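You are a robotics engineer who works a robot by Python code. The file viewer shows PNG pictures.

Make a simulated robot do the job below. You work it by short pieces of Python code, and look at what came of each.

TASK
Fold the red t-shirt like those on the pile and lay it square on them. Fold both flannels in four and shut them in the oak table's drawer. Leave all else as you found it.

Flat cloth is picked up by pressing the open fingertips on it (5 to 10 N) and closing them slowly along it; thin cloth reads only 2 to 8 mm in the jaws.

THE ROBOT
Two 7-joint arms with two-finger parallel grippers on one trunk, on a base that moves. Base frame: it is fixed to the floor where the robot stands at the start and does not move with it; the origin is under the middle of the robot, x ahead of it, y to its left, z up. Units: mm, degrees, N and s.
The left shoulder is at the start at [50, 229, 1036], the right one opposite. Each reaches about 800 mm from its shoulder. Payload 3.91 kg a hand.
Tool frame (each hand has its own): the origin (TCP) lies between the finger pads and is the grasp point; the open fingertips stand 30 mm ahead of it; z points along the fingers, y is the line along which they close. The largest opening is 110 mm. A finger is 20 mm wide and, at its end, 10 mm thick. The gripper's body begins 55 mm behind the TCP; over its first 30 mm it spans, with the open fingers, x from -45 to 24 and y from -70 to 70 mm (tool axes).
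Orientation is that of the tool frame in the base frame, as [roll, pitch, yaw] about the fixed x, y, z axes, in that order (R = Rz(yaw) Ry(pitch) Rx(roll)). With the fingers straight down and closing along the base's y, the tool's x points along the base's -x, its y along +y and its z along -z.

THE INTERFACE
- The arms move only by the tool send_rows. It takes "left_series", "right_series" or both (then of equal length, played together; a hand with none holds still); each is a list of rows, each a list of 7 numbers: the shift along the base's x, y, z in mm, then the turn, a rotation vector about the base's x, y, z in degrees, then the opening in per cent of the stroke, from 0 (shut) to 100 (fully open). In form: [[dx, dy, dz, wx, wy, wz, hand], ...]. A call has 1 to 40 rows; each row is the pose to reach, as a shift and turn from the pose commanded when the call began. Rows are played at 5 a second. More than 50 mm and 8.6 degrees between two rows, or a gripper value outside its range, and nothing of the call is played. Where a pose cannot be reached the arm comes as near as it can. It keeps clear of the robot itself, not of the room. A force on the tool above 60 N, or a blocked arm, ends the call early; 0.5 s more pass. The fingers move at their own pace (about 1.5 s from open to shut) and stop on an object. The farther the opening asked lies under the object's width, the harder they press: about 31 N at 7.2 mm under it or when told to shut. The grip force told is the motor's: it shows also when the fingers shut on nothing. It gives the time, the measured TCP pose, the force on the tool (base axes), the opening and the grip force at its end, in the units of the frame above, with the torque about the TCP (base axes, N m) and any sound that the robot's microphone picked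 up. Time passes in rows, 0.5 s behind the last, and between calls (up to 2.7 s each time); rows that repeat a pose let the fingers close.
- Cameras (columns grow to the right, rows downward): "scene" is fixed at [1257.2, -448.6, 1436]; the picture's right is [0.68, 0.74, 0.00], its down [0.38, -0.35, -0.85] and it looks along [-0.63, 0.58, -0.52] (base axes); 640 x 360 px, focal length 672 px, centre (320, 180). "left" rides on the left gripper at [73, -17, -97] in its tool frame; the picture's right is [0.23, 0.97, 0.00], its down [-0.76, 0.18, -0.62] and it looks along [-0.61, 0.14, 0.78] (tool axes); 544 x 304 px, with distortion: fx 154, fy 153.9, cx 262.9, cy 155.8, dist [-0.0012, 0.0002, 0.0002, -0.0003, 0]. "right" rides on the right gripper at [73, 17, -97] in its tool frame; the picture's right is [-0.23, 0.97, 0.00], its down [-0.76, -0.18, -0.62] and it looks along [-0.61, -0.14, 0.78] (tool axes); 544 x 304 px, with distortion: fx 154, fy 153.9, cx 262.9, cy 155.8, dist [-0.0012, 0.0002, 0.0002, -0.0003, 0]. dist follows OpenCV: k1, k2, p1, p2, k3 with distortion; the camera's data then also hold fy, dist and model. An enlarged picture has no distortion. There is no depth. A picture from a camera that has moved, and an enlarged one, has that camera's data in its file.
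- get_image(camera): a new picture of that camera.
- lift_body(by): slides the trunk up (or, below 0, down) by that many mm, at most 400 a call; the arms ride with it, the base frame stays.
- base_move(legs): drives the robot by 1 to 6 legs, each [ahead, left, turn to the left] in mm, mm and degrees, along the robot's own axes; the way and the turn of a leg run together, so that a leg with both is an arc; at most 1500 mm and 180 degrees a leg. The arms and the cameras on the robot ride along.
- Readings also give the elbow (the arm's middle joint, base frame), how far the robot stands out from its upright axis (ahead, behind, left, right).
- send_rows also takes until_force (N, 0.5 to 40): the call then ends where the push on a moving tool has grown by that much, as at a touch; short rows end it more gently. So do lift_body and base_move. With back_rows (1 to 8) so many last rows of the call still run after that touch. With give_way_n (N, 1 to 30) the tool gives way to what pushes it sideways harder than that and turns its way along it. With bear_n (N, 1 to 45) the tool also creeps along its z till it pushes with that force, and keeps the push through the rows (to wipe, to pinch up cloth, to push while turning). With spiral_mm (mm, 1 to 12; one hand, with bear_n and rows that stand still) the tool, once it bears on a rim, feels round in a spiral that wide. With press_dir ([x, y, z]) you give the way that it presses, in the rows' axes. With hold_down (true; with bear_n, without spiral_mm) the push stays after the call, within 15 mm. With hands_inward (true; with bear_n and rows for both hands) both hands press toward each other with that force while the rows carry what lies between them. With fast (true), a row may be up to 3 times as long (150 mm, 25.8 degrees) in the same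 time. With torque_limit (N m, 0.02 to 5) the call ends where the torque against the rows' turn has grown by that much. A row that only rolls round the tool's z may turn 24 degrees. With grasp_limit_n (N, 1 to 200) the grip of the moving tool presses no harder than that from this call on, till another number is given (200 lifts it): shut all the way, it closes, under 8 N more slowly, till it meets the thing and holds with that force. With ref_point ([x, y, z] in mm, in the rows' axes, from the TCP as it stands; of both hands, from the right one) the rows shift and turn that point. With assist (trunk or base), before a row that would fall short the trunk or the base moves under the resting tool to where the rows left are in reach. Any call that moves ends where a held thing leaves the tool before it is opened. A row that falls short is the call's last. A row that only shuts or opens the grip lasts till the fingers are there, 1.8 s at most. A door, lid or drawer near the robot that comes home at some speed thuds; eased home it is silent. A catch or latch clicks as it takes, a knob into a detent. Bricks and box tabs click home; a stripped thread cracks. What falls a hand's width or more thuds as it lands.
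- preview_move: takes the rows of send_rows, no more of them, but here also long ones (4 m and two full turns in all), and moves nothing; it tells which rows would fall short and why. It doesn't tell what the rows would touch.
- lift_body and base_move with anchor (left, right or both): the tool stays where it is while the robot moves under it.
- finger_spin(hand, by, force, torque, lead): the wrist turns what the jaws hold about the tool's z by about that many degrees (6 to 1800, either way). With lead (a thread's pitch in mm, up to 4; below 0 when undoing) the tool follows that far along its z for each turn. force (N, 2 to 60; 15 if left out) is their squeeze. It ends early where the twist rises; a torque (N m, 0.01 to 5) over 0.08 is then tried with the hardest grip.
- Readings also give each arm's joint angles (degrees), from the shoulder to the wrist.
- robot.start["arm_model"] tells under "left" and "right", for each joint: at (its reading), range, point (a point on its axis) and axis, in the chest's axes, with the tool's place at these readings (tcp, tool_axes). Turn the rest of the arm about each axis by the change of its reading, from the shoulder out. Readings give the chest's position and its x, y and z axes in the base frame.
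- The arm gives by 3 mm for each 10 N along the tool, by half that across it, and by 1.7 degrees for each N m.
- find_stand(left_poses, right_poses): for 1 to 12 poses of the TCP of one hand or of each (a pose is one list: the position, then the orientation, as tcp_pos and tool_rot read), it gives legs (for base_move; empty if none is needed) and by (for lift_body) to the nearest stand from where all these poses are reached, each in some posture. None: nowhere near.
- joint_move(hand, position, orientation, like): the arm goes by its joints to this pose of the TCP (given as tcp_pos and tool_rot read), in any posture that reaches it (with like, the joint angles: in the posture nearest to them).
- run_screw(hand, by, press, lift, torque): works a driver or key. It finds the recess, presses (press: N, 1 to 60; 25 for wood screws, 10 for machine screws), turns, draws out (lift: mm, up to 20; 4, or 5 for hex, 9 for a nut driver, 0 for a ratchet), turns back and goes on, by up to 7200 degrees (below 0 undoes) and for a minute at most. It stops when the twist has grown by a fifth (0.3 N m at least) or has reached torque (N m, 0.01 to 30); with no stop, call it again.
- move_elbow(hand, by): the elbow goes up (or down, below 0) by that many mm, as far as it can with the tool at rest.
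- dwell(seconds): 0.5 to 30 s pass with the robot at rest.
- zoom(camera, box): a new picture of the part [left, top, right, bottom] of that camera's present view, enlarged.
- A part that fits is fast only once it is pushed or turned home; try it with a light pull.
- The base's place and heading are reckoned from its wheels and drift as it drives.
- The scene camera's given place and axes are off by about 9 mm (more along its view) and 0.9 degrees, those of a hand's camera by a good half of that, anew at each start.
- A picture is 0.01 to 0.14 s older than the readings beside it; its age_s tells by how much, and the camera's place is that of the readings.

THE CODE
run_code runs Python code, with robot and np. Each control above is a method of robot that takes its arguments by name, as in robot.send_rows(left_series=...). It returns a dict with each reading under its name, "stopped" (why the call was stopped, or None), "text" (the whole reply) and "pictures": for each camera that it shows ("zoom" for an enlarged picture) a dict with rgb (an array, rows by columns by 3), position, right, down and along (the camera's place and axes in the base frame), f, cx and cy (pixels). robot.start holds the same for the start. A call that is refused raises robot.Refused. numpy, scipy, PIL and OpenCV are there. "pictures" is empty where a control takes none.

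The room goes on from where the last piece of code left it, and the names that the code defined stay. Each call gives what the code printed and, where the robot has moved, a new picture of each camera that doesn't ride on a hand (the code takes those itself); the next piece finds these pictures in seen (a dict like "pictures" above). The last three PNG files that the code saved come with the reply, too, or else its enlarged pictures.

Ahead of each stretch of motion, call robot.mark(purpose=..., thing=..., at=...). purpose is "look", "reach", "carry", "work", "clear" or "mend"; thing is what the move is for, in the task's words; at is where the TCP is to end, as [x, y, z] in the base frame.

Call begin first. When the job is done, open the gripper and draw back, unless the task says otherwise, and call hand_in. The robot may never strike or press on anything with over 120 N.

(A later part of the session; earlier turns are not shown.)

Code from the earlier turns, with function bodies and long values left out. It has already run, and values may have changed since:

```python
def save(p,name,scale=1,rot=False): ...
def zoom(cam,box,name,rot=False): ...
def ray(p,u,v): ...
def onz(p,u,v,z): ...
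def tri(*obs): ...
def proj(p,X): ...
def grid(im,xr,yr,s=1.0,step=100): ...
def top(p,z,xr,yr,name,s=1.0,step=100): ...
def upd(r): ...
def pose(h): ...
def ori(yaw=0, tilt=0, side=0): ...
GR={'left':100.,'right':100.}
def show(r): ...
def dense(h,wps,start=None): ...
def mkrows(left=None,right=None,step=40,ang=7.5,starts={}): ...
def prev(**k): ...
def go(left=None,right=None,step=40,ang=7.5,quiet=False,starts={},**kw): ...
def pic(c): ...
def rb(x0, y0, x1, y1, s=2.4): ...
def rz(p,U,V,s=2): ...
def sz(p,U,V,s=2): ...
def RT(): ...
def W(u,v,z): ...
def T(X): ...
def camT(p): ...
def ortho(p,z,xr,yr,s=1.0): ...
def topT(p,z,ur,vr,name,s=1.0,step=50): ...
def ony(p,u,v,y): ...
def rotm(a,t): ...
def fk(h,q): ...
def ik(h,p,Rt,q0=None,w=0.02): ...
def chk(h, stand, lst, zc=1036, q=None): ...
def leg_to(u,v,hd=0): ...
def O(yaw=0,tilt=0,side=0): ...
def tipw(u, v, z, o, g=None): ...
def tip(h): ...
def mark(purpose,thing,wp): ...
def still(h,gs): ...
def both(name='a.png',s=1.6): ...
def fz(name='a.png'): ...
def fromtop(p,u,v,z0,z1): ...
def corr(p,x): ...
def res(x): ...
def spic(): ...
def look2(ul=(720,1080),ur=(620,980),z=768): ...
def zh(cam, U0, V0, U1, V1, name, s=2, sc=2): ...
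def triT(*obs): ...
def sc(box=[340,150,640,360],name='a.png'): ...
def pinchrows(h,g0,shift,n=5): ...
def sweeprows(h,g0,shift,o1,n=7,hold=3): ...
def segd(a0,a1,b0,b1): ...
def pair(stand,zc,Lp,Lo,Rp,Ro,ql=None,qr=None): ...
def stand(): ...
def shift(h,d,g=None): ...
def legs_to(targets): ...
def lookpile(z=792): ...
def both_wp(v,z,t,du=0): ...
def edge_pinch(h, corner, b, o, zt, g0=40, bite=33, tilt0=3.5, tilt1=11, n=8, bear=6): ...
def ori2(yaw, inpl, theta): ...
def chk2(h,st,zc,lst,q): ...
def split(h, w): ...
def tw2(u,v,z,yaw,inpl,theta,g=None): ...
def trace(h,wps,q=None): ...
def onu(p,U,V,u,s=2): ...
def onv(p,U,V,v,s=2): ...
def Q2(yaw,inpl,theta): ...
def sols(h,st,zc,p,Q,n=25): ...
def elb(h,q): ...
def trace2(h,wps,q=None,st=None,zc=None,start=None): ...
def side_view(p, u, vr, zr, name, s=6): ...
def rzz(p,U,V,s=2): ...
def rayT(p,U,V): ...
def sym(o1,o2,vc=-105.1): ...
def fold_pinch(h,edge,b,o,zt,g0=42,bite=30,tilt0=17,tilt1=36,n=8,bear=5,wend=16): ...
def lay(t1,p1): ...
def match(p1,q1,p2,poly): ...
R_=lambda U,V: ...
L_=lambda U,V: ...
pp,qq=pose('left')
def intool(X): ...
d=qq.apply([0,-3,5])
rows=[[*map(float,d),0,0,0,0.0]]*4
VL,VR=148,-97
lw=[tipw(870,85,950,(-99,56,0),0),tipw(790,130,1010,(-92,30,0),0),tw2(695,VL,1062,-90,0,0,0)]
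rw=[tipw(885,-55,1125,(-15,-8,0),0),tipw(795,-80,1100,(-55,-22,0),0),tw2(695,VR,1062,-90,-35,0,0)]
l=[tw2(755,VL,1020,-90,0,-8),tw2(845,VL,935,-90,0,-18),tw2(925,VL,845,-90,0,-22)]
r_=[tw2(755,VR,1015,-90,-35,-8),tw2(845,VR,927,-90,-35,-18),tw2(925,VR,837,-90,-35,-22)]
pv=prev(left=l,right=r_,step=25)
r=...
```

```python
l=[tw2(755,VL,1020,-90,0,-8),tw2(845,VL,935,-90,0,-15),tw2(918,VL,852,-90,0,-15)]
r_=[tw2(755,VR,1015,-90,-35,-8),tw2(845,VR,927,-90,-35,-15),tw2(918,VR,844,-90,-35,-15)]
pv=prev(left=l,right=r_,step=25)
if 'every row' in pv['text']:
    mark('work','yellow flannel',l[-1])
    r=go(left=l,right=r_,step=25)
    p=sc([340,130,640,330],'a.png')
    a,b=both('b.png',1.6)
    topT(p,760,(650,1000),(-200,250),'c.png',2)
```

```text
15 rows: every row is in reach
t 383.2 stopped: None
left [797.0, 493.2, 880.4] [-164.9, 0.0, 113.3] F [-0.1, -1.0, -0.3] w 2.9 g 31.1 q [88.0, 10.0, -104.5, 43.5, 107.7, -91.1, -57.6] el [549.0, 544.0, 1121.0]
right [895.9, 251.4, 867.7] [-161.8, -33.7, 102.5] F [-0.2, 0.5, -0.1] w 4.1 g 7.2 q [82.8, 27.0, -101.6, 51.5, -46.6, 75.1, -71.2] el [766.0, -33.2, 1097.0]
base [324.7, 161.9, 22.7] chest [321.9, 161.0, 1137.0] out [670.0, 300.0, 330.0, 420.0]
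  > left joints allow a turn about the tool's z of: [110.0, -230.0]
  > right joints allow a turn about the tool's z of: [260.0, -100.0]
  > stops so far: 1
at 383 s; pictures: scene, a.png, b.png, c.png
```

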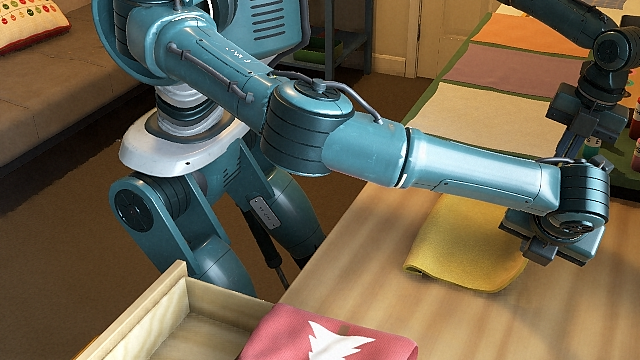

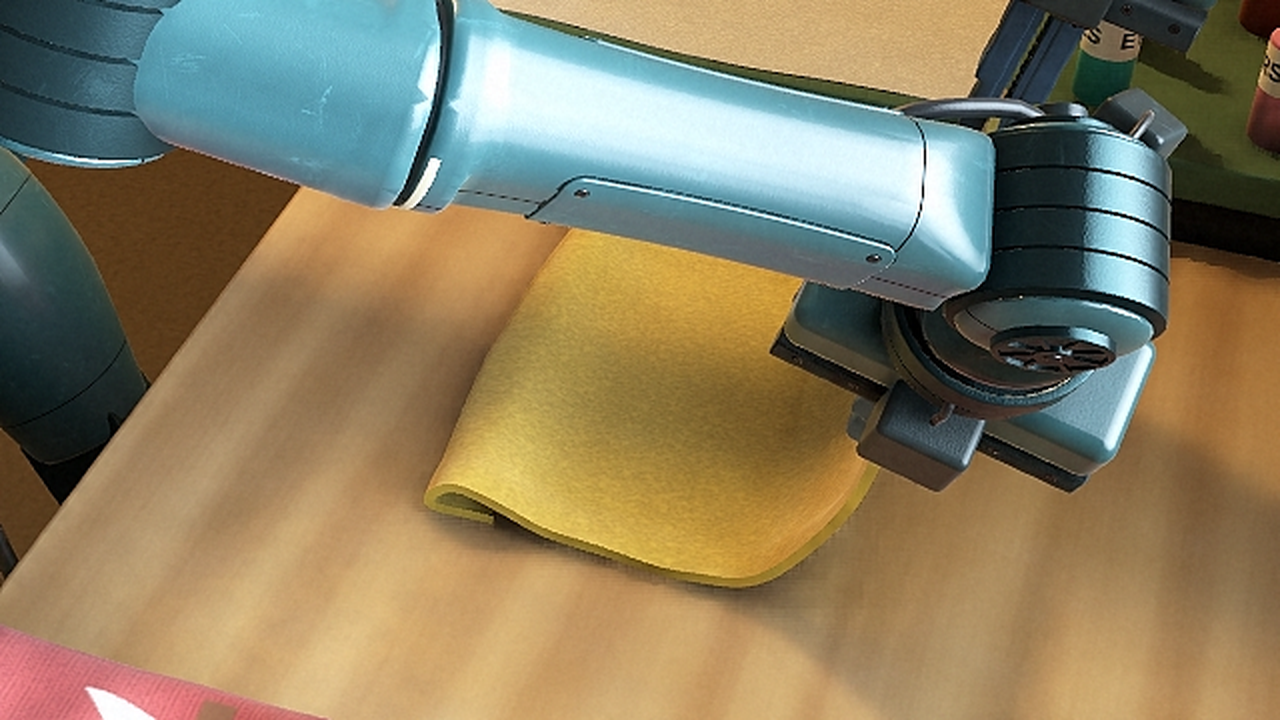

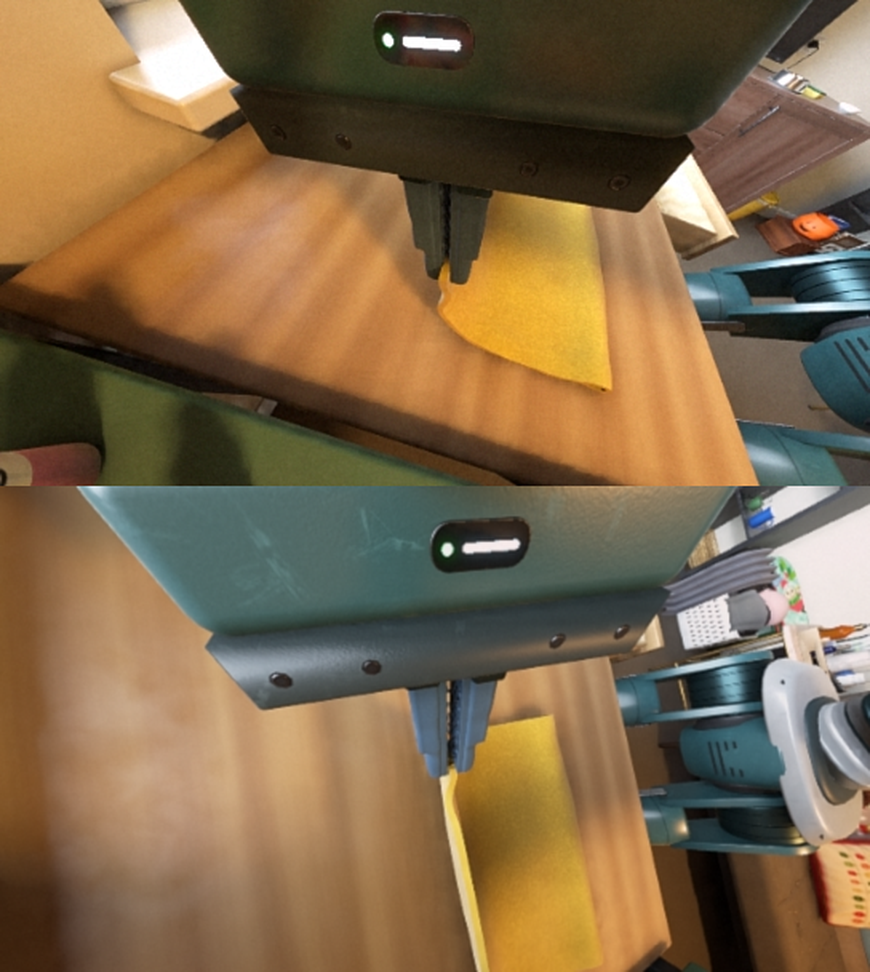

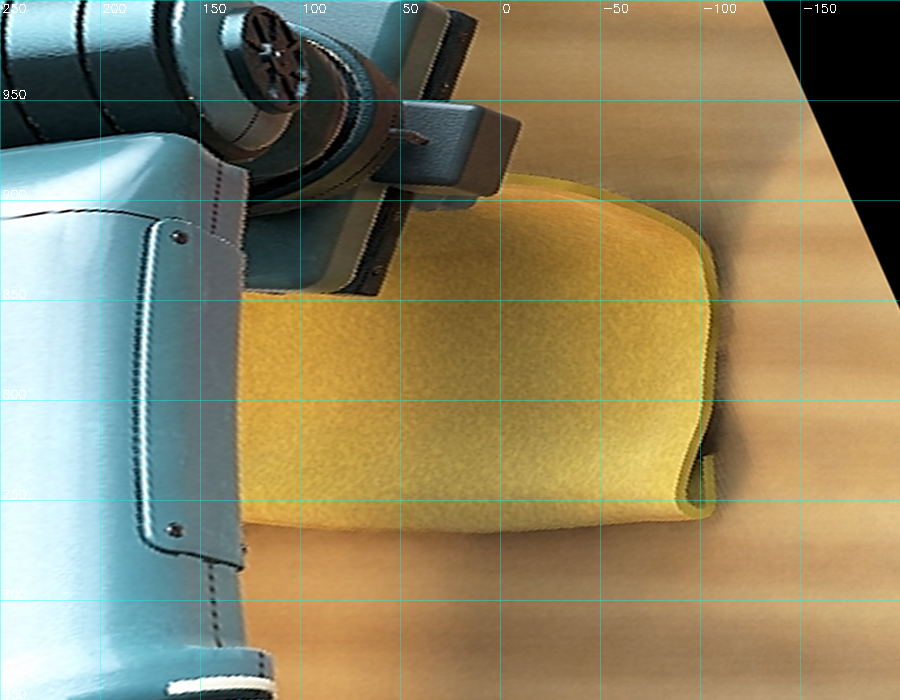

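```python
l=[tw2(912,VL,940,-90,0,-10),tw2(895,VL,1010,-90,0,-3),tw2(880,VL,1062,-90,0,3)]
r_=[tw2(912,VR,934,-90,-35,-10),tw2(895,VR,1006,-90,-35,-3),tw2(880,VR,1058,-90,-35,3)]
l3=[tw2(820,VL,1020,-90,0,6),tw2(730,VL,935,-90,0,6),tw2(665,VL,852,-90,0,0),tw2(710,VL,850,-90,0,-10),tw2(765,VL,820,-90,0,-28),tw2(800,VL,779,-90,0,-38)]
r3=[tw2(820,VR,1015,-90,-35,6),tw2(730,VR,927,-90,-35,6),tw2(665,VR,844,-90,-35,0),tw2(710,VR,844,-90,-35,-8),tw2(765,VR,814,-90,-35,-22),tw2(800,VR,776,-90,-35,-32)]
trace2('left',l+l3);trace2('right',r_+r3)
pv=prev(left=l+l3,right=r_+r3,step=45)
if 'every row' in pv['text']:
    mark('mend','yellow flannel',l[-1])
    r=go(left=l,right=r_,step=[28,22,14])
    p=sc([400,0,640,300],'a.png')
    a,b=both('b.png',1.6)
```

```text
left 1 [  98.   18. -102.   60.  108.  -93.  -49.] err 0 elbow [ 711.  329. 1176.] wrist [ 950.  148. 1157.]
left 2 [ 107.   24. -100.   73.  108.  -93.  -42.] err 0 elbow [ 693.  359. 1217.] wrist [ 907.  148. 1230.]
left 3 [113.  27. -98.  81. 107. -94. -37.] err 0 elbow [ 676.  376. 1245.] wrist [ 869.  148. 1282.]
left 4 [112.  35. -99. 103. 103. -87. -24.] err 0 elbow [ 659.  415. 1235.] wrist [ 797.  148. 1239.]
left 5 [ 107.   40. -105.  126.   92.  -79.   -6.] err 0 elbow [ 651.  439. 1206.] wrist [ 707.  148. 1154.]
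left 6 [  97.   39. -112.  133.   82.  -73.    3.] err 0 elbow [ 663.  435. 1162.] wrist [ 665.  148. 1072.]
left 7 [  95.   37. -110.  116.   97.  -76.  -14.] err 0 elbow [ 670.  425. 1154.] wrist [ 748.  148. 1067.]
left 8 [  87.   26. -108.   83.  112.  -87.  -38.] err 0 elbow [ 697.  374. 1114.] wrist [ 868.  148. 1014.]
left 9 [  78.   14. -108.   52.  117.  -97.  -54.] err 0 elbow [ 710.  309. 1069.] wrist [935. 148. 952.]
right 1 [  93.   34. -101.   66.  -48.   74.  -63.] err 0 elbow [ 679. -363. 1147.] wrist [ 943. -223. 1111.]
right 2 [102.  41. -99.  79. -51.  71. -56.] err 0 elbow [ 656. -392. 1183.] wrist [ 904. -223. 1186.]
right 3 [108.  45. -98.  87. -53.  70. -52.] err 0 elbow [ 636. -409. 1206.] wrist [ 871. -223. 1238.]
right 4 [ 107.   55. -101.  107.  -60.   60.  -45.] err 0 elbow [ 600. -446. 1190.] wrist [ 801. -223. 1194.]
right 5 [ 101.   65. -109.  128.  -77.   47.  -36.] err 0 elbow [ 560. -477. 1160.] wrist [ 711. -223. 1106.]
right 6 [  91.   66. -118.  134.  -91.   38.  -30.] err 0 elbow [ 553. -481. 1131.] wrist [ 665. -223. 1024.]
right 7 [  90.   59. -113.  119.  -71.   45.  -43.] err 0 elbow [ 586. -462. 1129.] wrist [ 735. -223. 1022.]
right 8 [  82.   47. -108.   93.  -52.   59.  -55.] err 0 elbow [ 636. -417. 1101.] wrist [ 832. -223.  981.]
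right 9 [  76.   35. -106.   69.  -44.   72.  -63.] err 0 elbow [ 668. -365. 1065.] wrist [ 895. -223.  929.]
22 rows: every row is in reach
t 386.1 stopped: None
left [753.8, 476.0, 1092.3] [177.0, 0.0, 112.5] F [0.3, -0.6, -0.6] w 2.9 g 31.2 q [113.7, 26.0, -99.6, 79.5, 108.3, -93.1, -38.1] el [476.2, 603.0, 1249.0]
right [855.9, 233.1, 1082.2] [176.4, -34.9, 114.8] F [-0.1, 1.3, -0.3] w 4.3 g 6.9 q [109.0, 44.6, -99.8, 86.3, -51.5, 69.8, -53.2] el [742.1, -130.1, 1208.8]
base [324.7, 161.9, 22.7] chest [322.0, 161.1, 1136.5] out [580.0, 300.0, 410.0, 500.0]
  > left joints allow a turn about the tool's z of: [130.0, -230.0]
  > right joints allow a turn about the tool's z of: [250.0, -120.0]
  > stops so far: 1
at 387 s; pictures: scene, a.png, b.png
```

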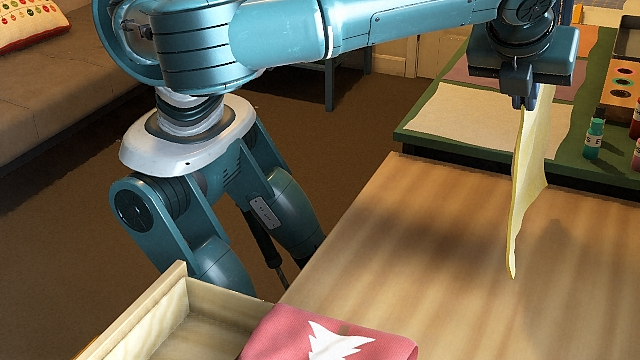

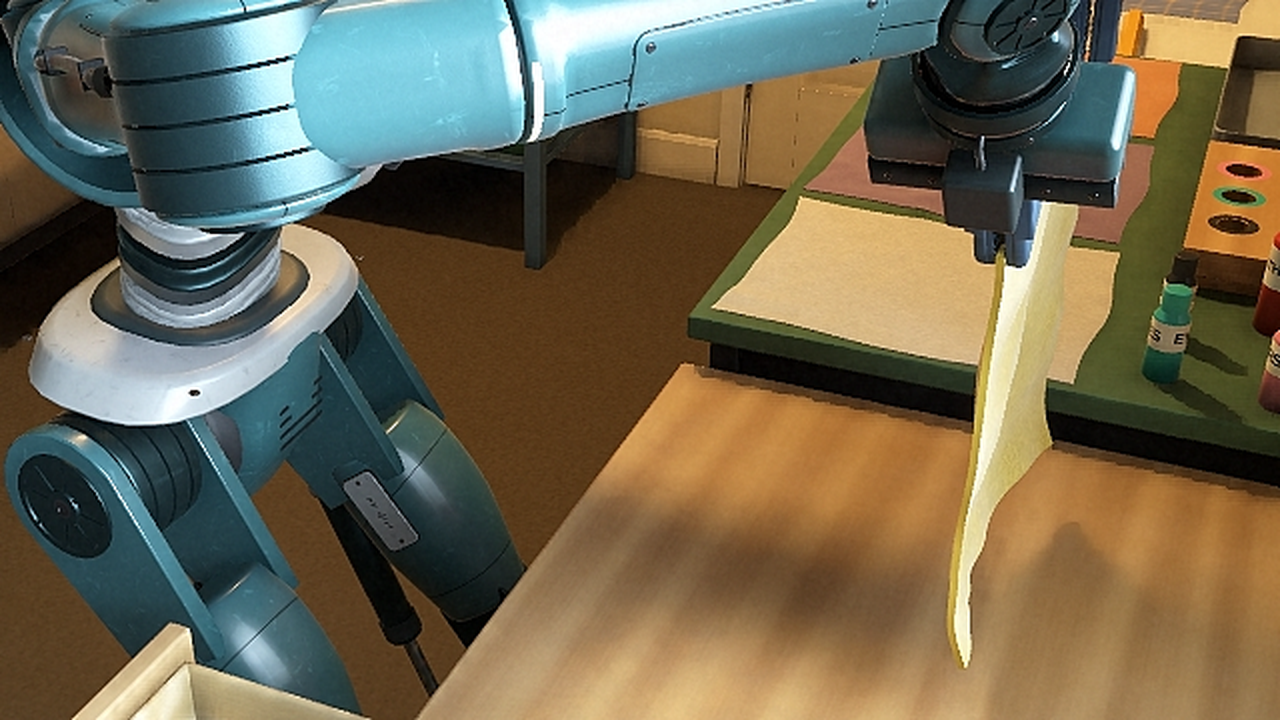

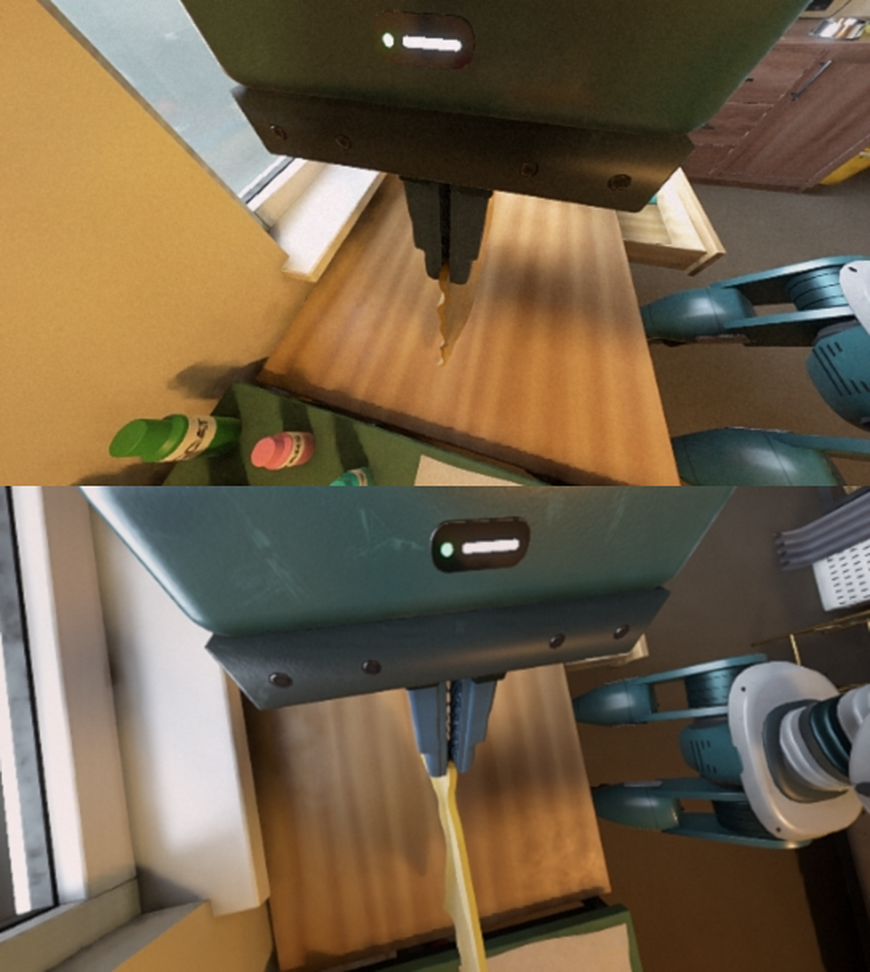

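```python
mark('work','yellow flannel',l3[2])
r=go(left=l3[:3],right=r3[:3],step=[18,22,22])
p=sc([340,130,640,330],'a.png')
a,b=both('b.png',1.6)
topT(p,760,(600,950),(-200,250),'c.png',2)
```

```text
t 390.7 stopped: None
left [555.3, 392.9, 882.3] [179.6, 0.2, 112.7] F [0.0, -0.4, -0.7] w 2.9 g 31.0 q [99.6, 38.3, -114.5, 132.4, 82.5, -71.1, 3.6] el [442.0, 654.0, 1171.0]
right [657.0, 151.7, 869.4] [-179.9, -34.6, 112.7] F [0.0, 0.9, -0.5] w 4.1 g 6.7 q [93.1, 65.8, -119.7, 133.4, -90.6, 38.2, -30.1] el [697.1, -227.9, 1135.0]
base [324.7, 161.9, 22.7] chest [322.1, 161.2, 1136.9] out [360.0, 300.0, 470.0, 570.0]
  > left joints allow a turn about the tool's z of: [170.0, -170.0]
  > right joints allow a turn about the tool's z of: [200.0, -140.0]
  > stops so far: 1
at 391 s; pictures: scene, a.png, b.png, c.png
```

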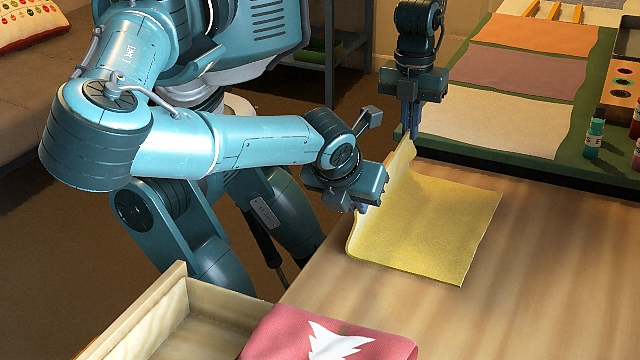

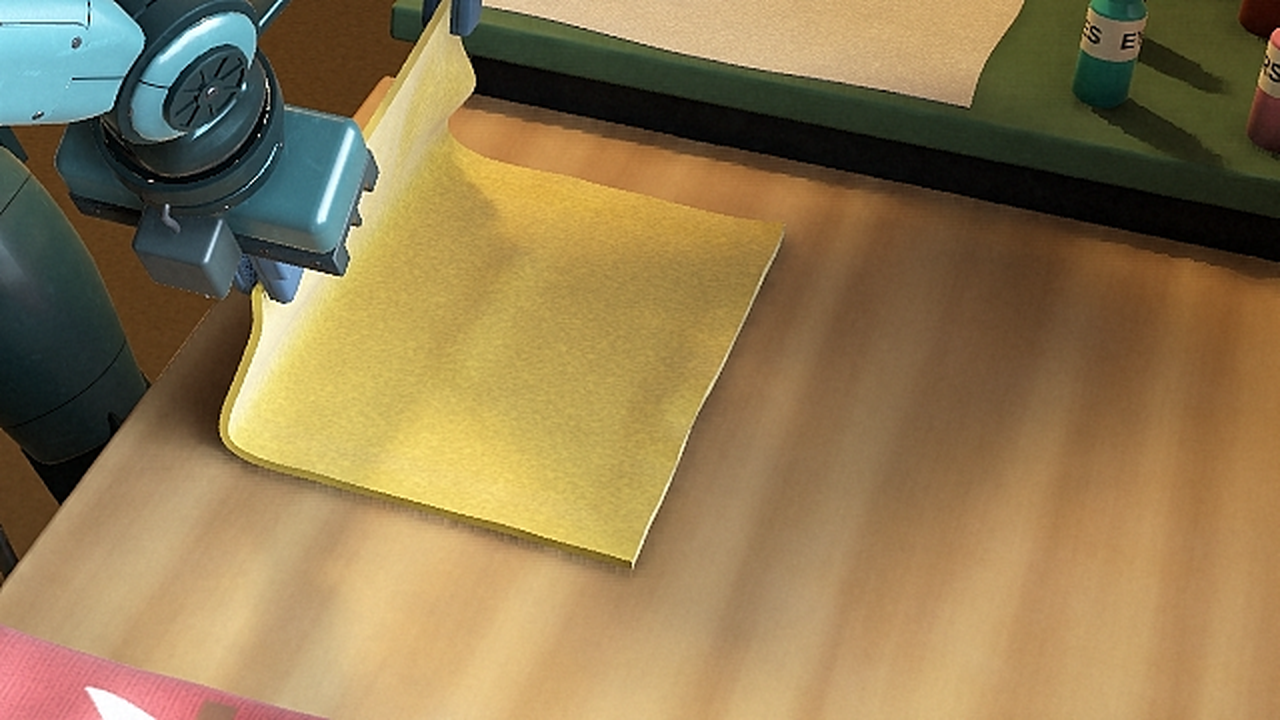

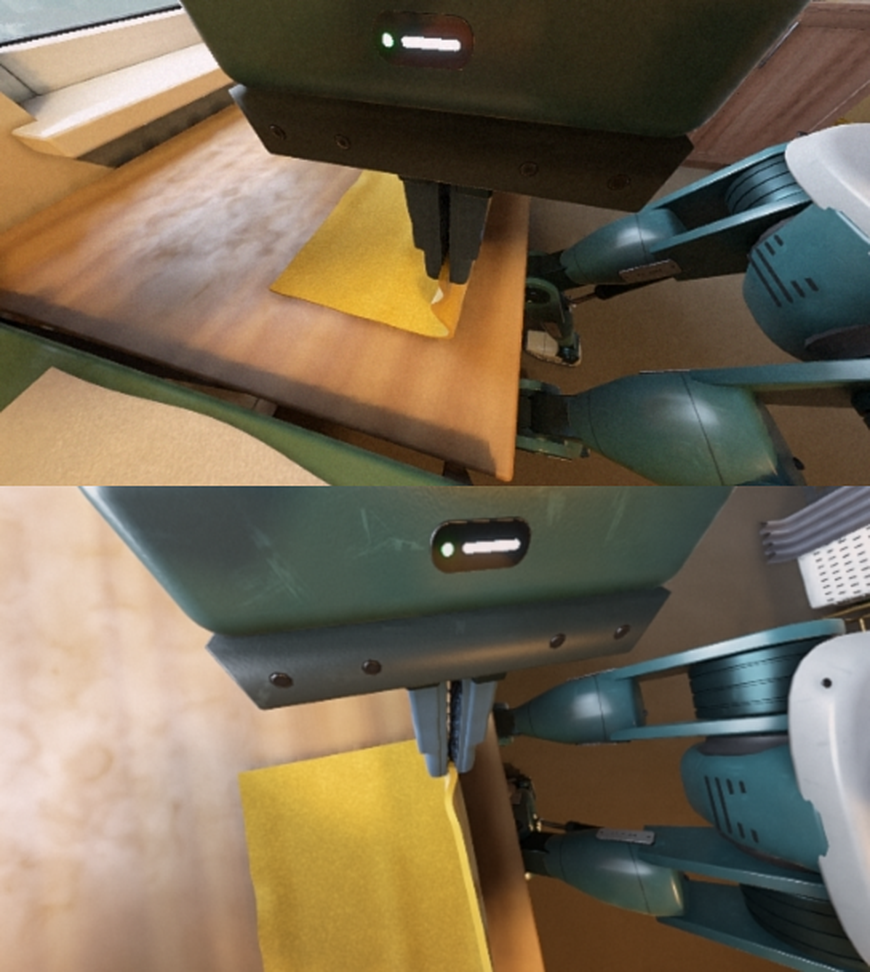

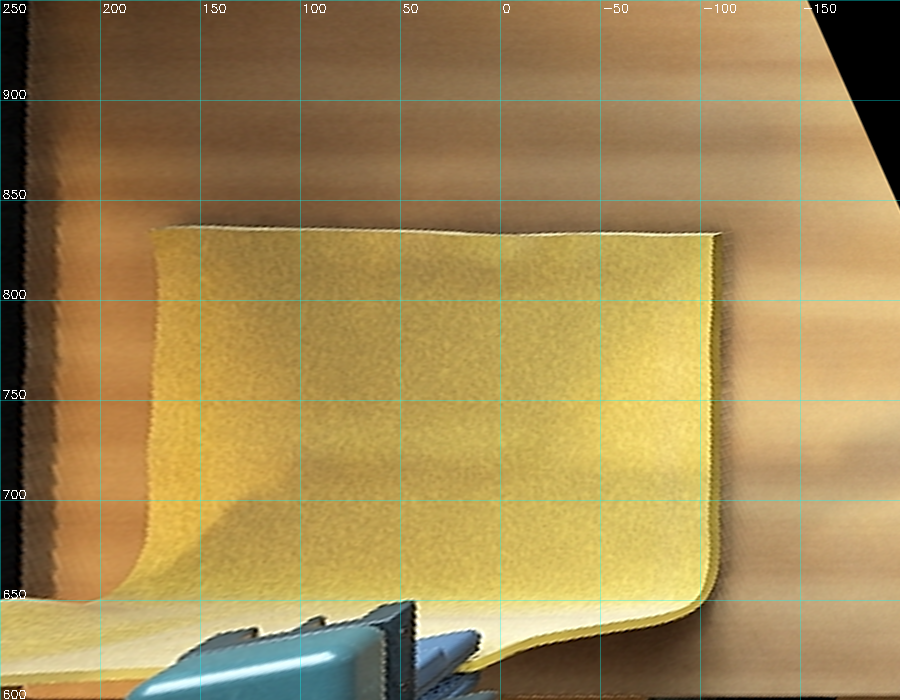

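```python
print(T(onz(*rz(a,271,290,1.6),765)),T(onz(*rz(a,435,336,1.6),765)),T(onz(*rz(a,362,172,1.6),765)))
print(T(onz(*rz(b,240,772-486,1.6),761)),T(onz(*rz(b,412,742-486,1.6),761)),T(onz(*rz(b,263,968-486,1.6),761)))
print(tip('left'),tip('right'))
pr=zh('right',470,270,680,450,'b.png')
pl=zh('left',470,270,680,450,'c.png')
```

```text
[840.64298139 155.40284345 765.        ] [675.7487238  161.26427533 765.        ] [837.43573185 -34.76490072 765.        ]
[ 831.13139565 -112.27821878  761.        ] [ 687.01897198 -110.29699822  761.        ] [834.44963578  45.03431833 761.        ]
[664.1 148.1 852.3] [664.6 -96.6 844.7]
at 391 s; pictures: b.png, c.png
```

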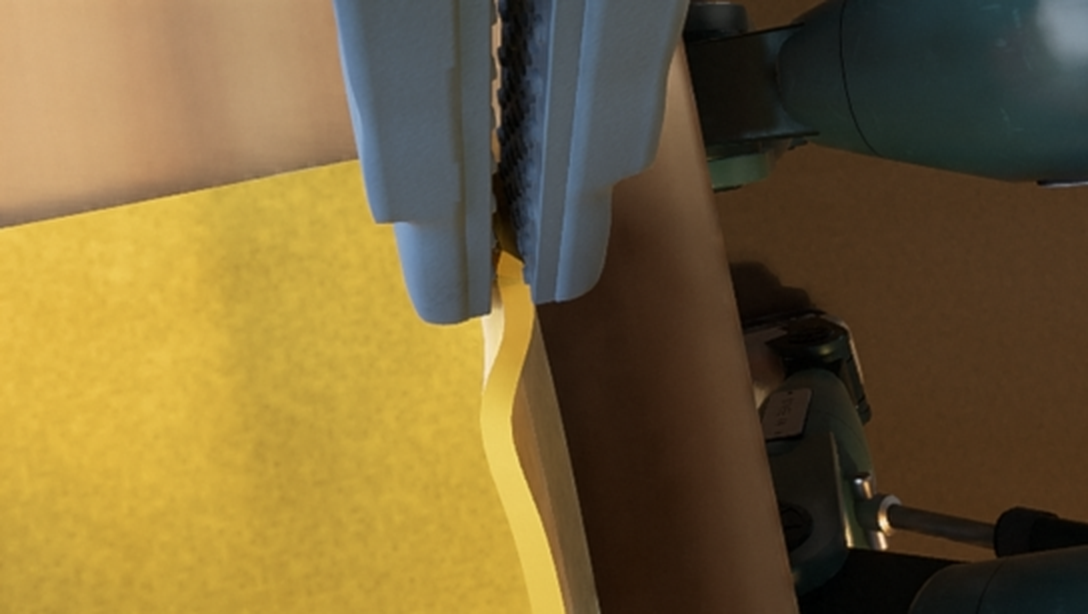

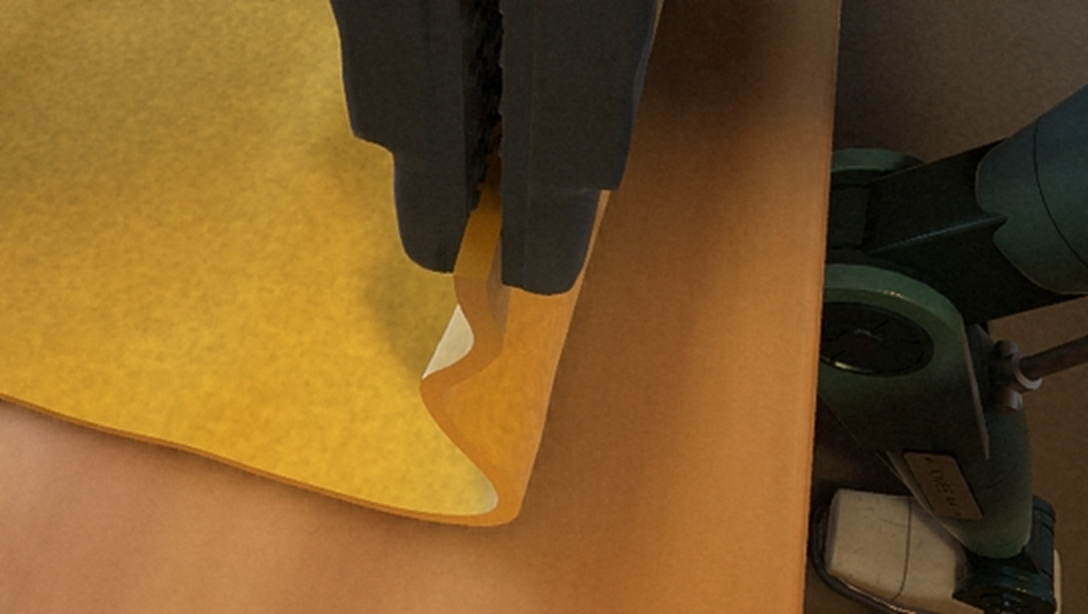

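```python
l=[tw2(722,147,853,-90,0,-10),tw2(787,145,820,-90,0,-28),tw2(822,144,779,-90,0,-38)]
r_=[tw2(716,-97,846,-90,-35,-8),tw2(777,-98,814,-90,-35,-22),tw2(811,-98,776,-90,-35,-31)]
pv=prev(left=l,right=r_,step=22)
if 'every row' in pv['text']:
    mark('work','yellow flannel',l[-1])
    r=go(left=l,right=r_,step=22)
    p=sc([340,130,640,330],'a.png')
    pl=zh('left',430,250,720,440,'b.png')
    pr=zh('right',430,250,720,440,'c.png')
```

```text
10 rows: every row is in reach
t 393.4 stopped: None
left [720.7, 457.0, 802.2] [-141.6, 0.1, 112.5] F [0.3, -1.0, -0.4] w 2.9 g 31.5 q [77.1, 5.8, -109.2, 36.1, 117.7, -101.4, -61.7] el [550.9, 519.8, 1062.0]
right [804.2, 211.3, 796.8] [-143.7, -29.8, 92.9] F [-0.1, 0.8, -0.3] w 4.1 g 6.8 q [76.3, 33.3, -107.5, 65.2, -41.9, 72.6, -65.7] el [758.0, -71.1, 1068.0]
base [324.7, 161.9, 22.7] chest [321.8, 161.1, 1137.8] out [660.0, 300.0, 310.0, 450.0]
  > left joints allow a turn about the tool's z of: [110.0, -240.0]
  > right joints allow a turn about the tool's z of: [250.0, -110.0]
  > stops so far: 1
at 394 s; pictures: scene, a.png, b.png, c.png
```

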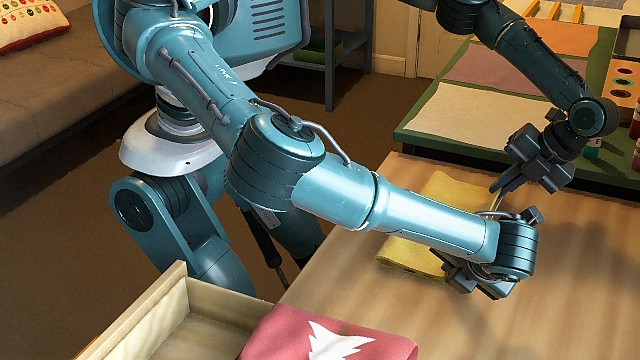

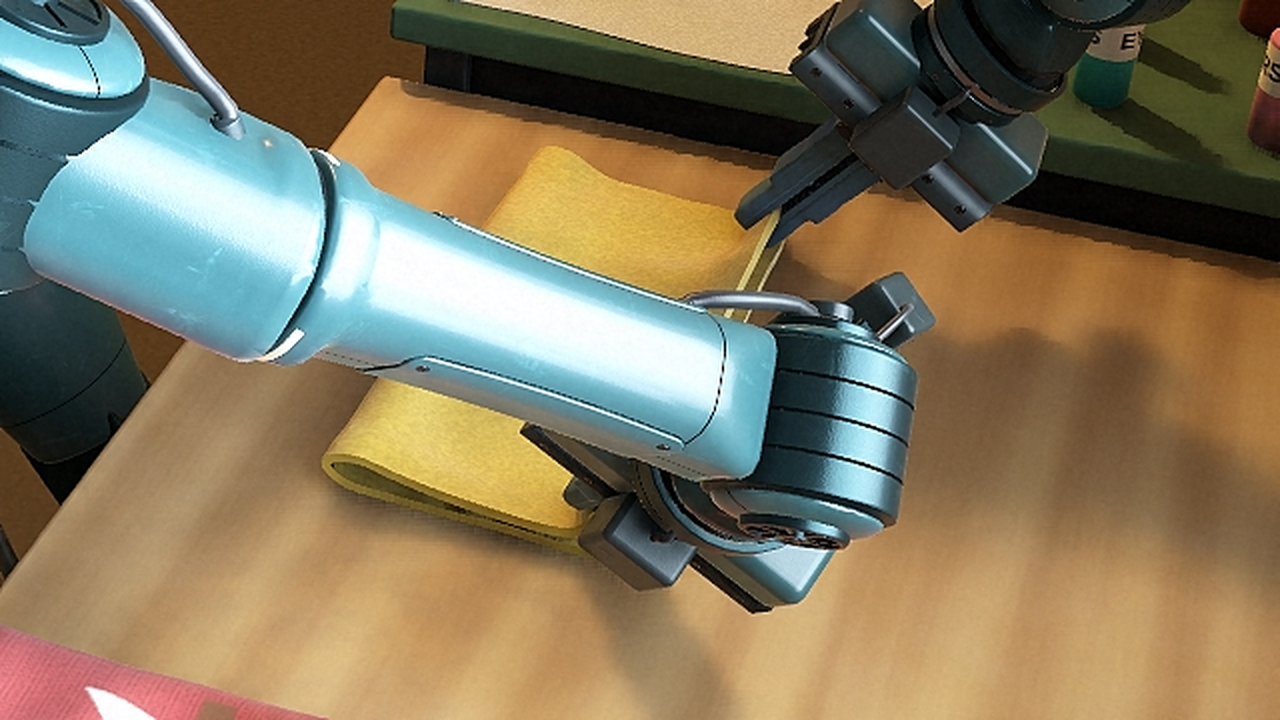

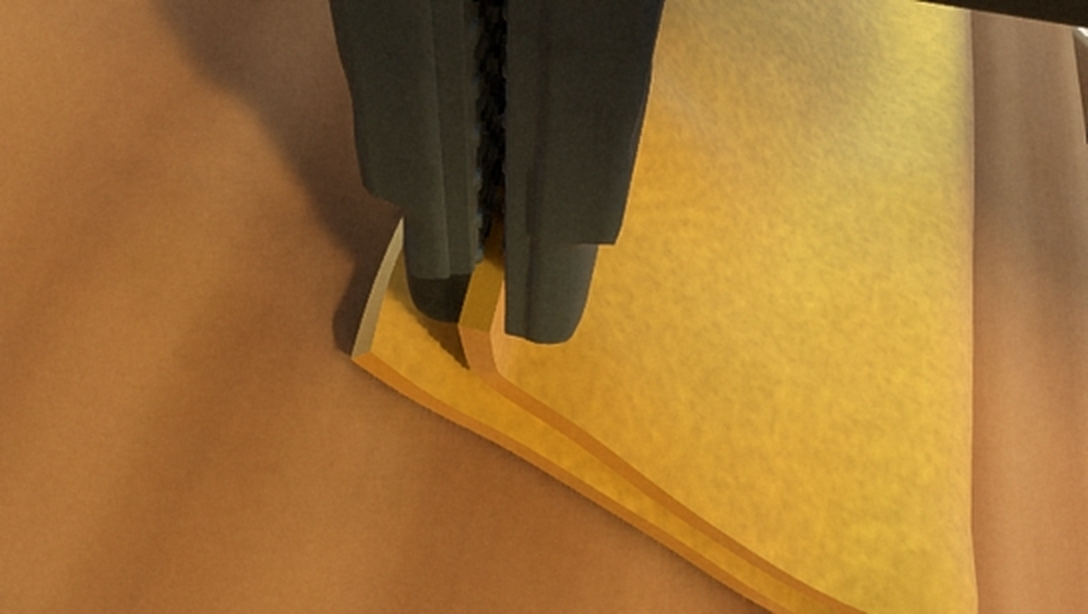

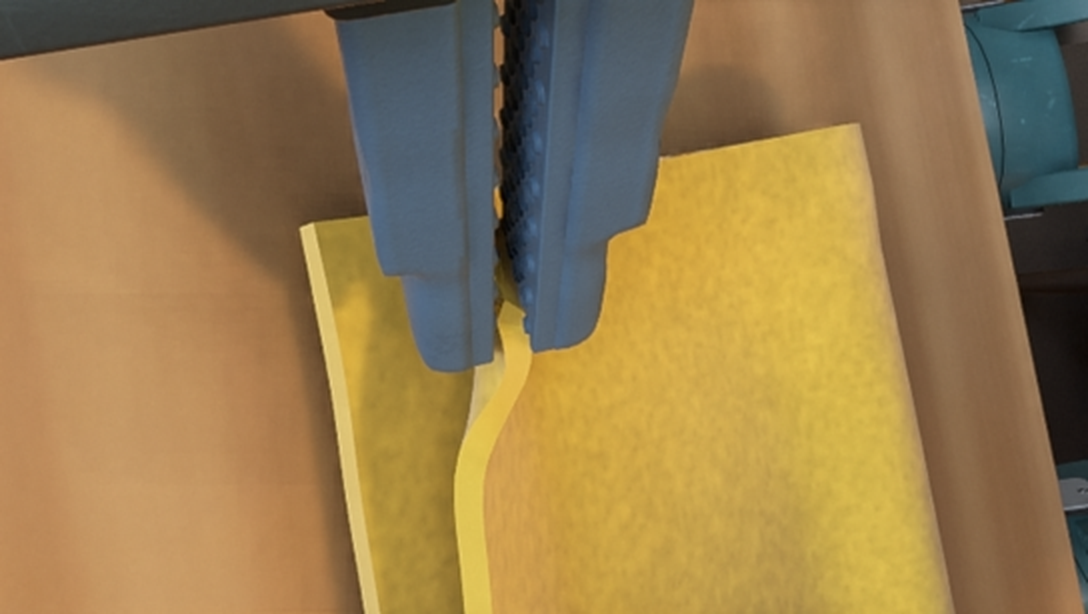

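```python
l=[tw2(823,144,779,-90,0,-38,0),tw2(825,144,782,-90,0,-37,14),tw2(843,144,779,-90,0,-27,14),tw2(860,144,778,-90,0,-17,14),tw2(862,155,815,-88,0,-8,22),tipw(830,205,885,(-70,6,0),45),tipw(775,260,945,(-50,12,0),70)]
r_=[tw2(818,-98,776,-90,-35,-31,0),tw2(820,-98,779,-90,-35,-29,14),tw2(838,-98,776,-90,-33,-21,14),tw2(856,-98,775,-90,-30,-14,14),tw2(858,-102,812,-100,-24,-8,22),tipw(815,-105,850,(-140,-12,-3),36),tipw(766,-102,825,(-180,0,-7),44)]
st=[8,3,10,10,20,35,35]
pv=prev(left=l,right=r_,step=st)
if 'every row' in pv['text']:
    mark('clear','yellow flannel',r_[-1])
    r=go(left=l,right=r_,step=st)
    p=sc([340,130,640,330],'a.png')
    b=pic('right');save(b,'b.png',2,True)
    topT(b,766,(660,880),(-160,200),'c.png',3)
```

```text
21 rows: every row is in reach
t 398.2 stopped: None
left [609.3, 542.1, 975.0] [179.8, 12.0, 152.7] F [0.1, 0.3, -0.2] w 77.4 g 0.2 q [113.2, 63.5, -112.3, 119.9, 97.1, -71.9, 3.9] el [307.0, 695.9, 1190.0]
right [748.0, 198.2, 854.4] [-173.3, 0.2, 22.5] F [0.4, 0.7, -0.4] w 47.0 g 0.0 q [106.1, 34.6, -127.9, 111.5, -84.3, 52.6, 70.5] el [758.0, -80.0, 1198.0]
base [324.7, 161.9, 22.7] chest [322.2, 161.3, 1136.1] out [510.0, 300.0, 560.0, 460.0]
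  > left joints allow a turn about the tool's z of: [170.0, -170.0]
  > right joints allow a turn about the tool's z of: [100.0, -240.0]
  > stops so far: 1
at 398 s; pictures: scene, a.png, b.png, c.png
```

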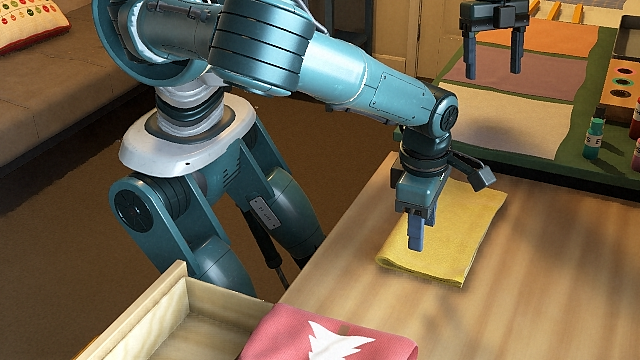

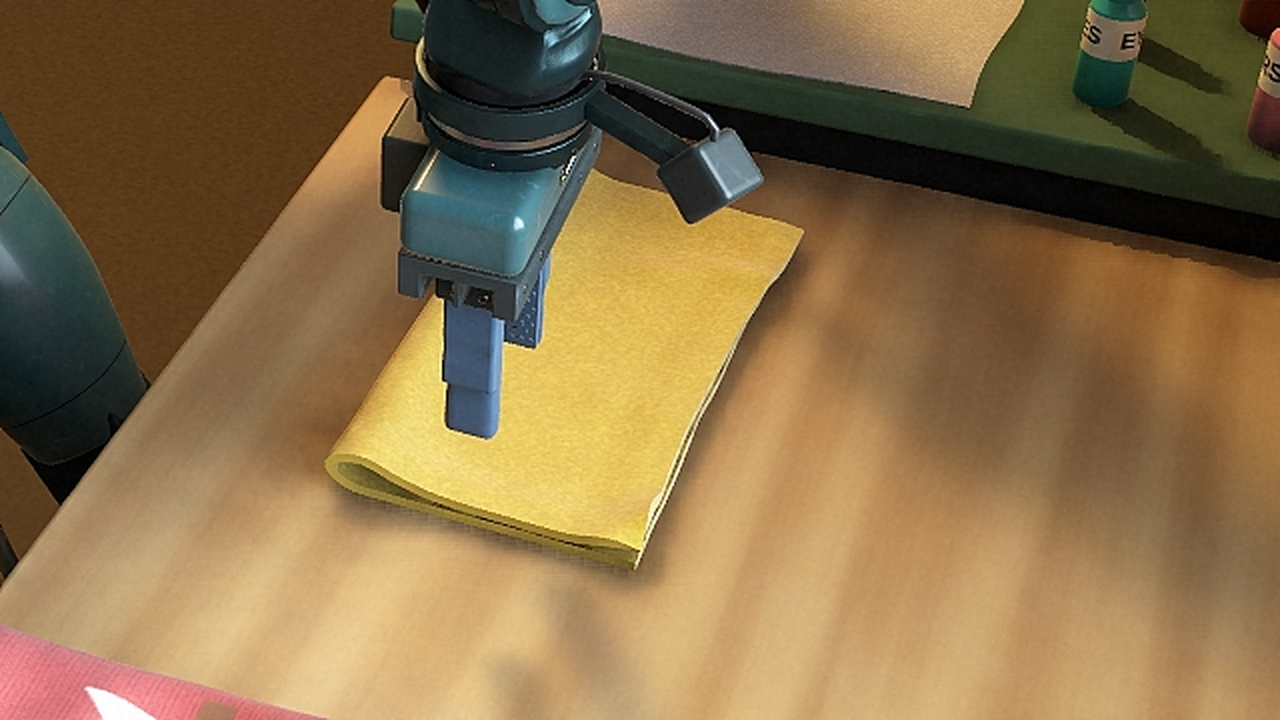

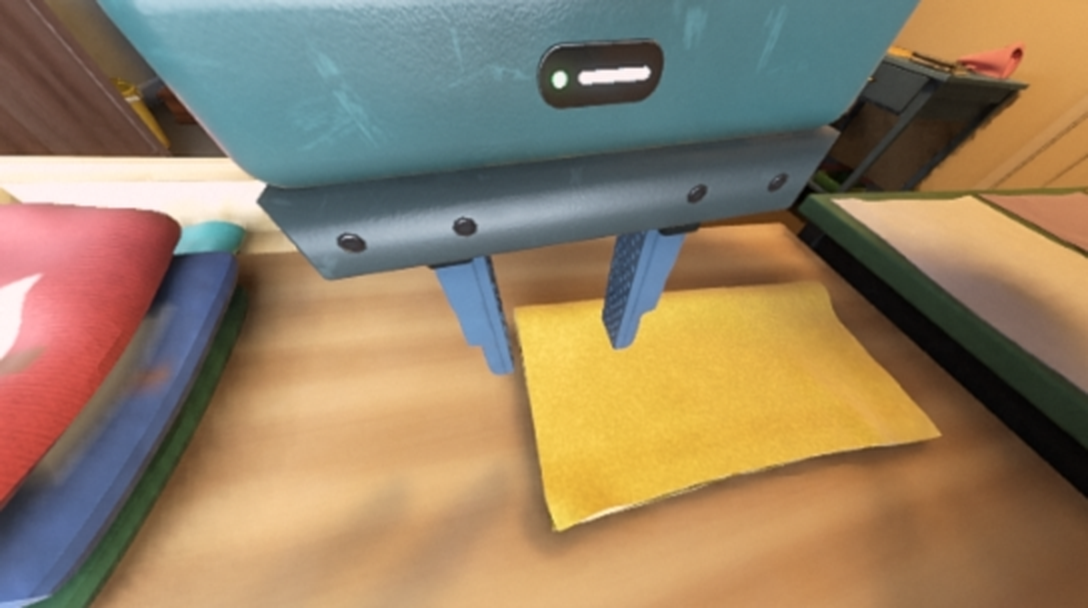

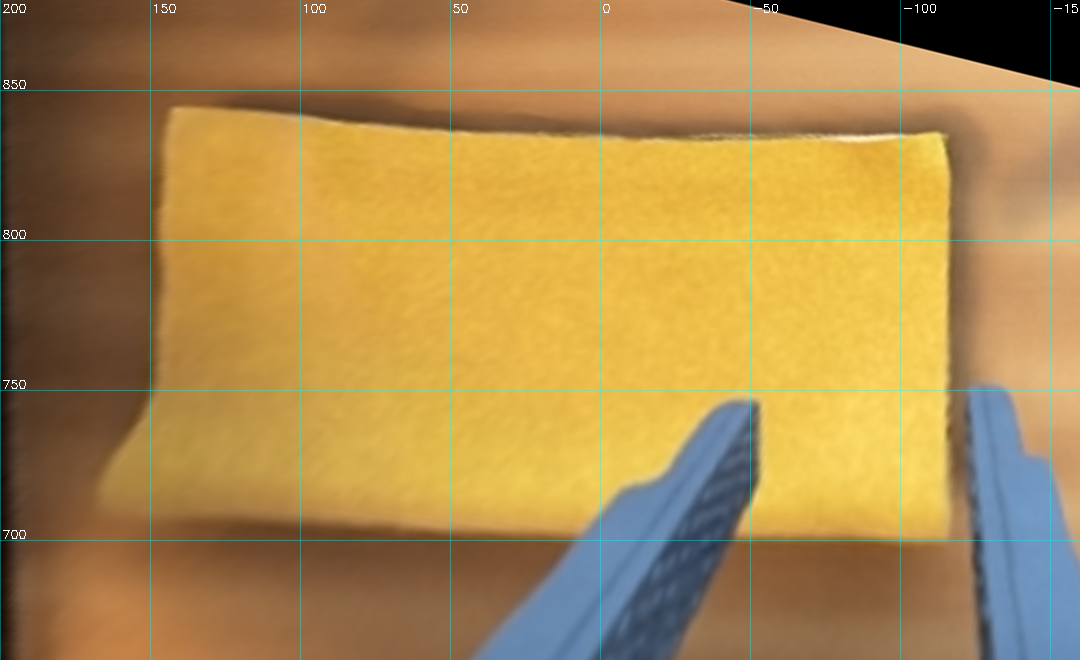

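```python
O_=lambda s,p=0:(-180,p,-s)
lift=[tipw(768,-82,790,O_(12),0),tipw(768,-55,860,O_(12),0),tipw(768,-10,950,O_(12),0),tipw(768,10,1020,O_(12),0)]
carry=[tipw(755,-110,1080,O_(12),0),tipw(700,-290,1095,O_(15),0),tipw(600,-400,1090,O_(18),0),tipw(520,-425,1040,O_(20),0),tipw(505,-430,930,O_(20),0)]
lay_=[tipw(505,-405,888,O_(20),0),tipw(505,-335,822,O_(24),0),tipw(505,-268,748,O_(26),0),tipw(505,-315,735,O_(30),0),tipw(505,-355,705,O_(38),0),tipw(505,-378,668,O_(42),0),tipw(505,-420,665,O_(18),18),tipw(505,-420,740,O_(8),25)]
trace2('right',lift+carry+lay_)
pv=prev(right=lift+carry+lay_,step=70,ang=12)
```

```text
right 1 [ 100.   33. -128.  109.  -88.   45.   70.] err 0 elbow [ 678. -362. 1170.] wrist [ 768. -128. 1005.]
right 2 [ 107.   32. -122.  112.  -80.   52.   72.] err 0 elbow [ 675. -354. 1207.] wrist [ 768. -101. 1075.]
right 3 [ 115.   27. -114.  109.  -68.   61.   73.] err 0 elbow [ 674. -328. 1249.] wrist [ 768.  -56. 1165.]
right 4 [ 120.   24. -107.  104.  -60.   69.   72.] err 0 elbow [ 666. -315. 1278.] wrist [ 768.  -36. 1235.]
right 5 [ 128.   45. -106.  110.  -56.   82.   62.] err 0 elbow [ 598. -411. 1274.] wrist [ 755. -156. 1295.]
right 6 [ 135.   78. -106.  114.  -58.  102.   42.] err 0 elbow [ 473. -505. 1190.] wrist [ 700. -347. 1308.]
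right 7 [ 83. 107. -52. 115. -55. 112.  20.] err 0 elbow [ 338. -506. 1158.] wrist [ 600. -468. 1299.]
right 8 [ 88. 127. -67. 121. -56. 108.   3.] err 0 elbow [ 238. -462. 1149.] wrist [ 520. -500. 1247.]
right 9 [ 90. 134. -90. 126. -70.  93.  -8.] err 0 elbow [ 211. -442. 1137.] wrist [ 505. -505. 1137.]
right 10 [ 90. 134. -99. 130. -76.  85.  -6.] err 0 elbow [ 209. -440. 1133.] wrist [ 505. -480. 1095.]
right 11 [  91.  131. -118.  136.  -86.   70.    1.] err 0 elbow [ 223. -451. 1125.] wrist [ 505. -424. 1023.]
right 12 [  94.  116. -144.  136. -103.   48.   15.] err 0 elbow [ 287. -488. 1112.] wrist [ 505. -364.  946.]
right 13 [  95.  119. -142.  125.  -86.   51.   -6.] err 0 elbow [ 274. -482. 1109.] wrist [ 505. -425.  926.]
right 14 [  87.  107. -144.  107.  -54.   45.  -35.] err 0 elbow [ 332. -505. 1124.] wrist [ 505. -490.  878.]
right 15 [  71.   91. -144.   92.  -20.   43.  -64.] err 0 elbow [ 415. -515. 1118.] wrist [ 505. -525.  832.]
right 16 [  62.  100. -127.  107.  -73.   27.  -17.] err 0 elbow [ 373. -513. 1143.] wrist [ 505. -488.  874.]
right 17 [  60.  114. -113.  125. -101.   40.   10.] err 0 elbow [ 313. -495. 1185.] wrist [ 505. -451.  958.]
31 rows: every row is in reach
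at 398 s; pictures: scene
```

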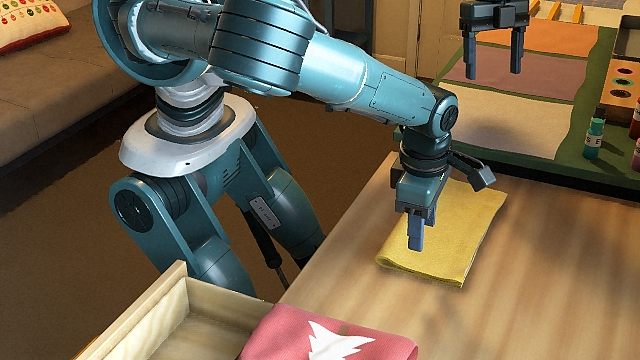

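```python
mark('reach','yellow flannel',tipw(768,-84,764,O_(15)))
r=go(right=[tipw(767,-107,795,O_(8),44)],step=25,quiet=True)
r=edge_pinch('right',(767,-116),(0,1),(-180,0,-1),760,g0=44,bite=33,tilt0=8,tilt1=15,n=7,bear=6)
lift=[tipw(767,-83,782,O_(15),0),tipw(767,-62,835,O_(14),0)]
mark('carry','yellow flannel',tipw(505,-405,888,O_(20)))
r=go(right=lift,step=[8,20])
pz=zh('right',330,200,780,520,'a.png')
p=sc([360,150,540,310],'c.png')
```

```text
touch [ 767.3 -107.6  762.6] [0.3, 0.1, 1.1]
closed [767.8 -85.1 761.5] 8.4 27.2 [0.8, -1.5, 5.1]
t 404.9 stopped: None
left [609.4, 542.0, 974.6] [179.8, 11.9, 152.6] F [0.2, 0.4, -0.3] w 77.4 g 0.0 q [112.8, 63.4, -112.5, 119.8, 96.8, -71.6, 3.8] el [307.9, 696.0, 1191.9]
right [733.1, 232.7, 861.5] [-165.7, 0.2, 22.7] F [0.2, 0.3, -0.5] w 7.8 g 25.7 q [99.4, 35.9, -119.2, 111.0, -85.9, 51.7, 70.8] el [762.0, -83.1, 1172.1]
base [324.7, 162.0, 22.7] chest [322.2, 161.4, 1138.9] out [510.0, 300.0, 560.0, 470.0]
  > right joints allow a turn about the tool's z of: [100.0, -240.0]
  > stops so far: 1
at 405 s; pictures: scene, a.png, c.png
```

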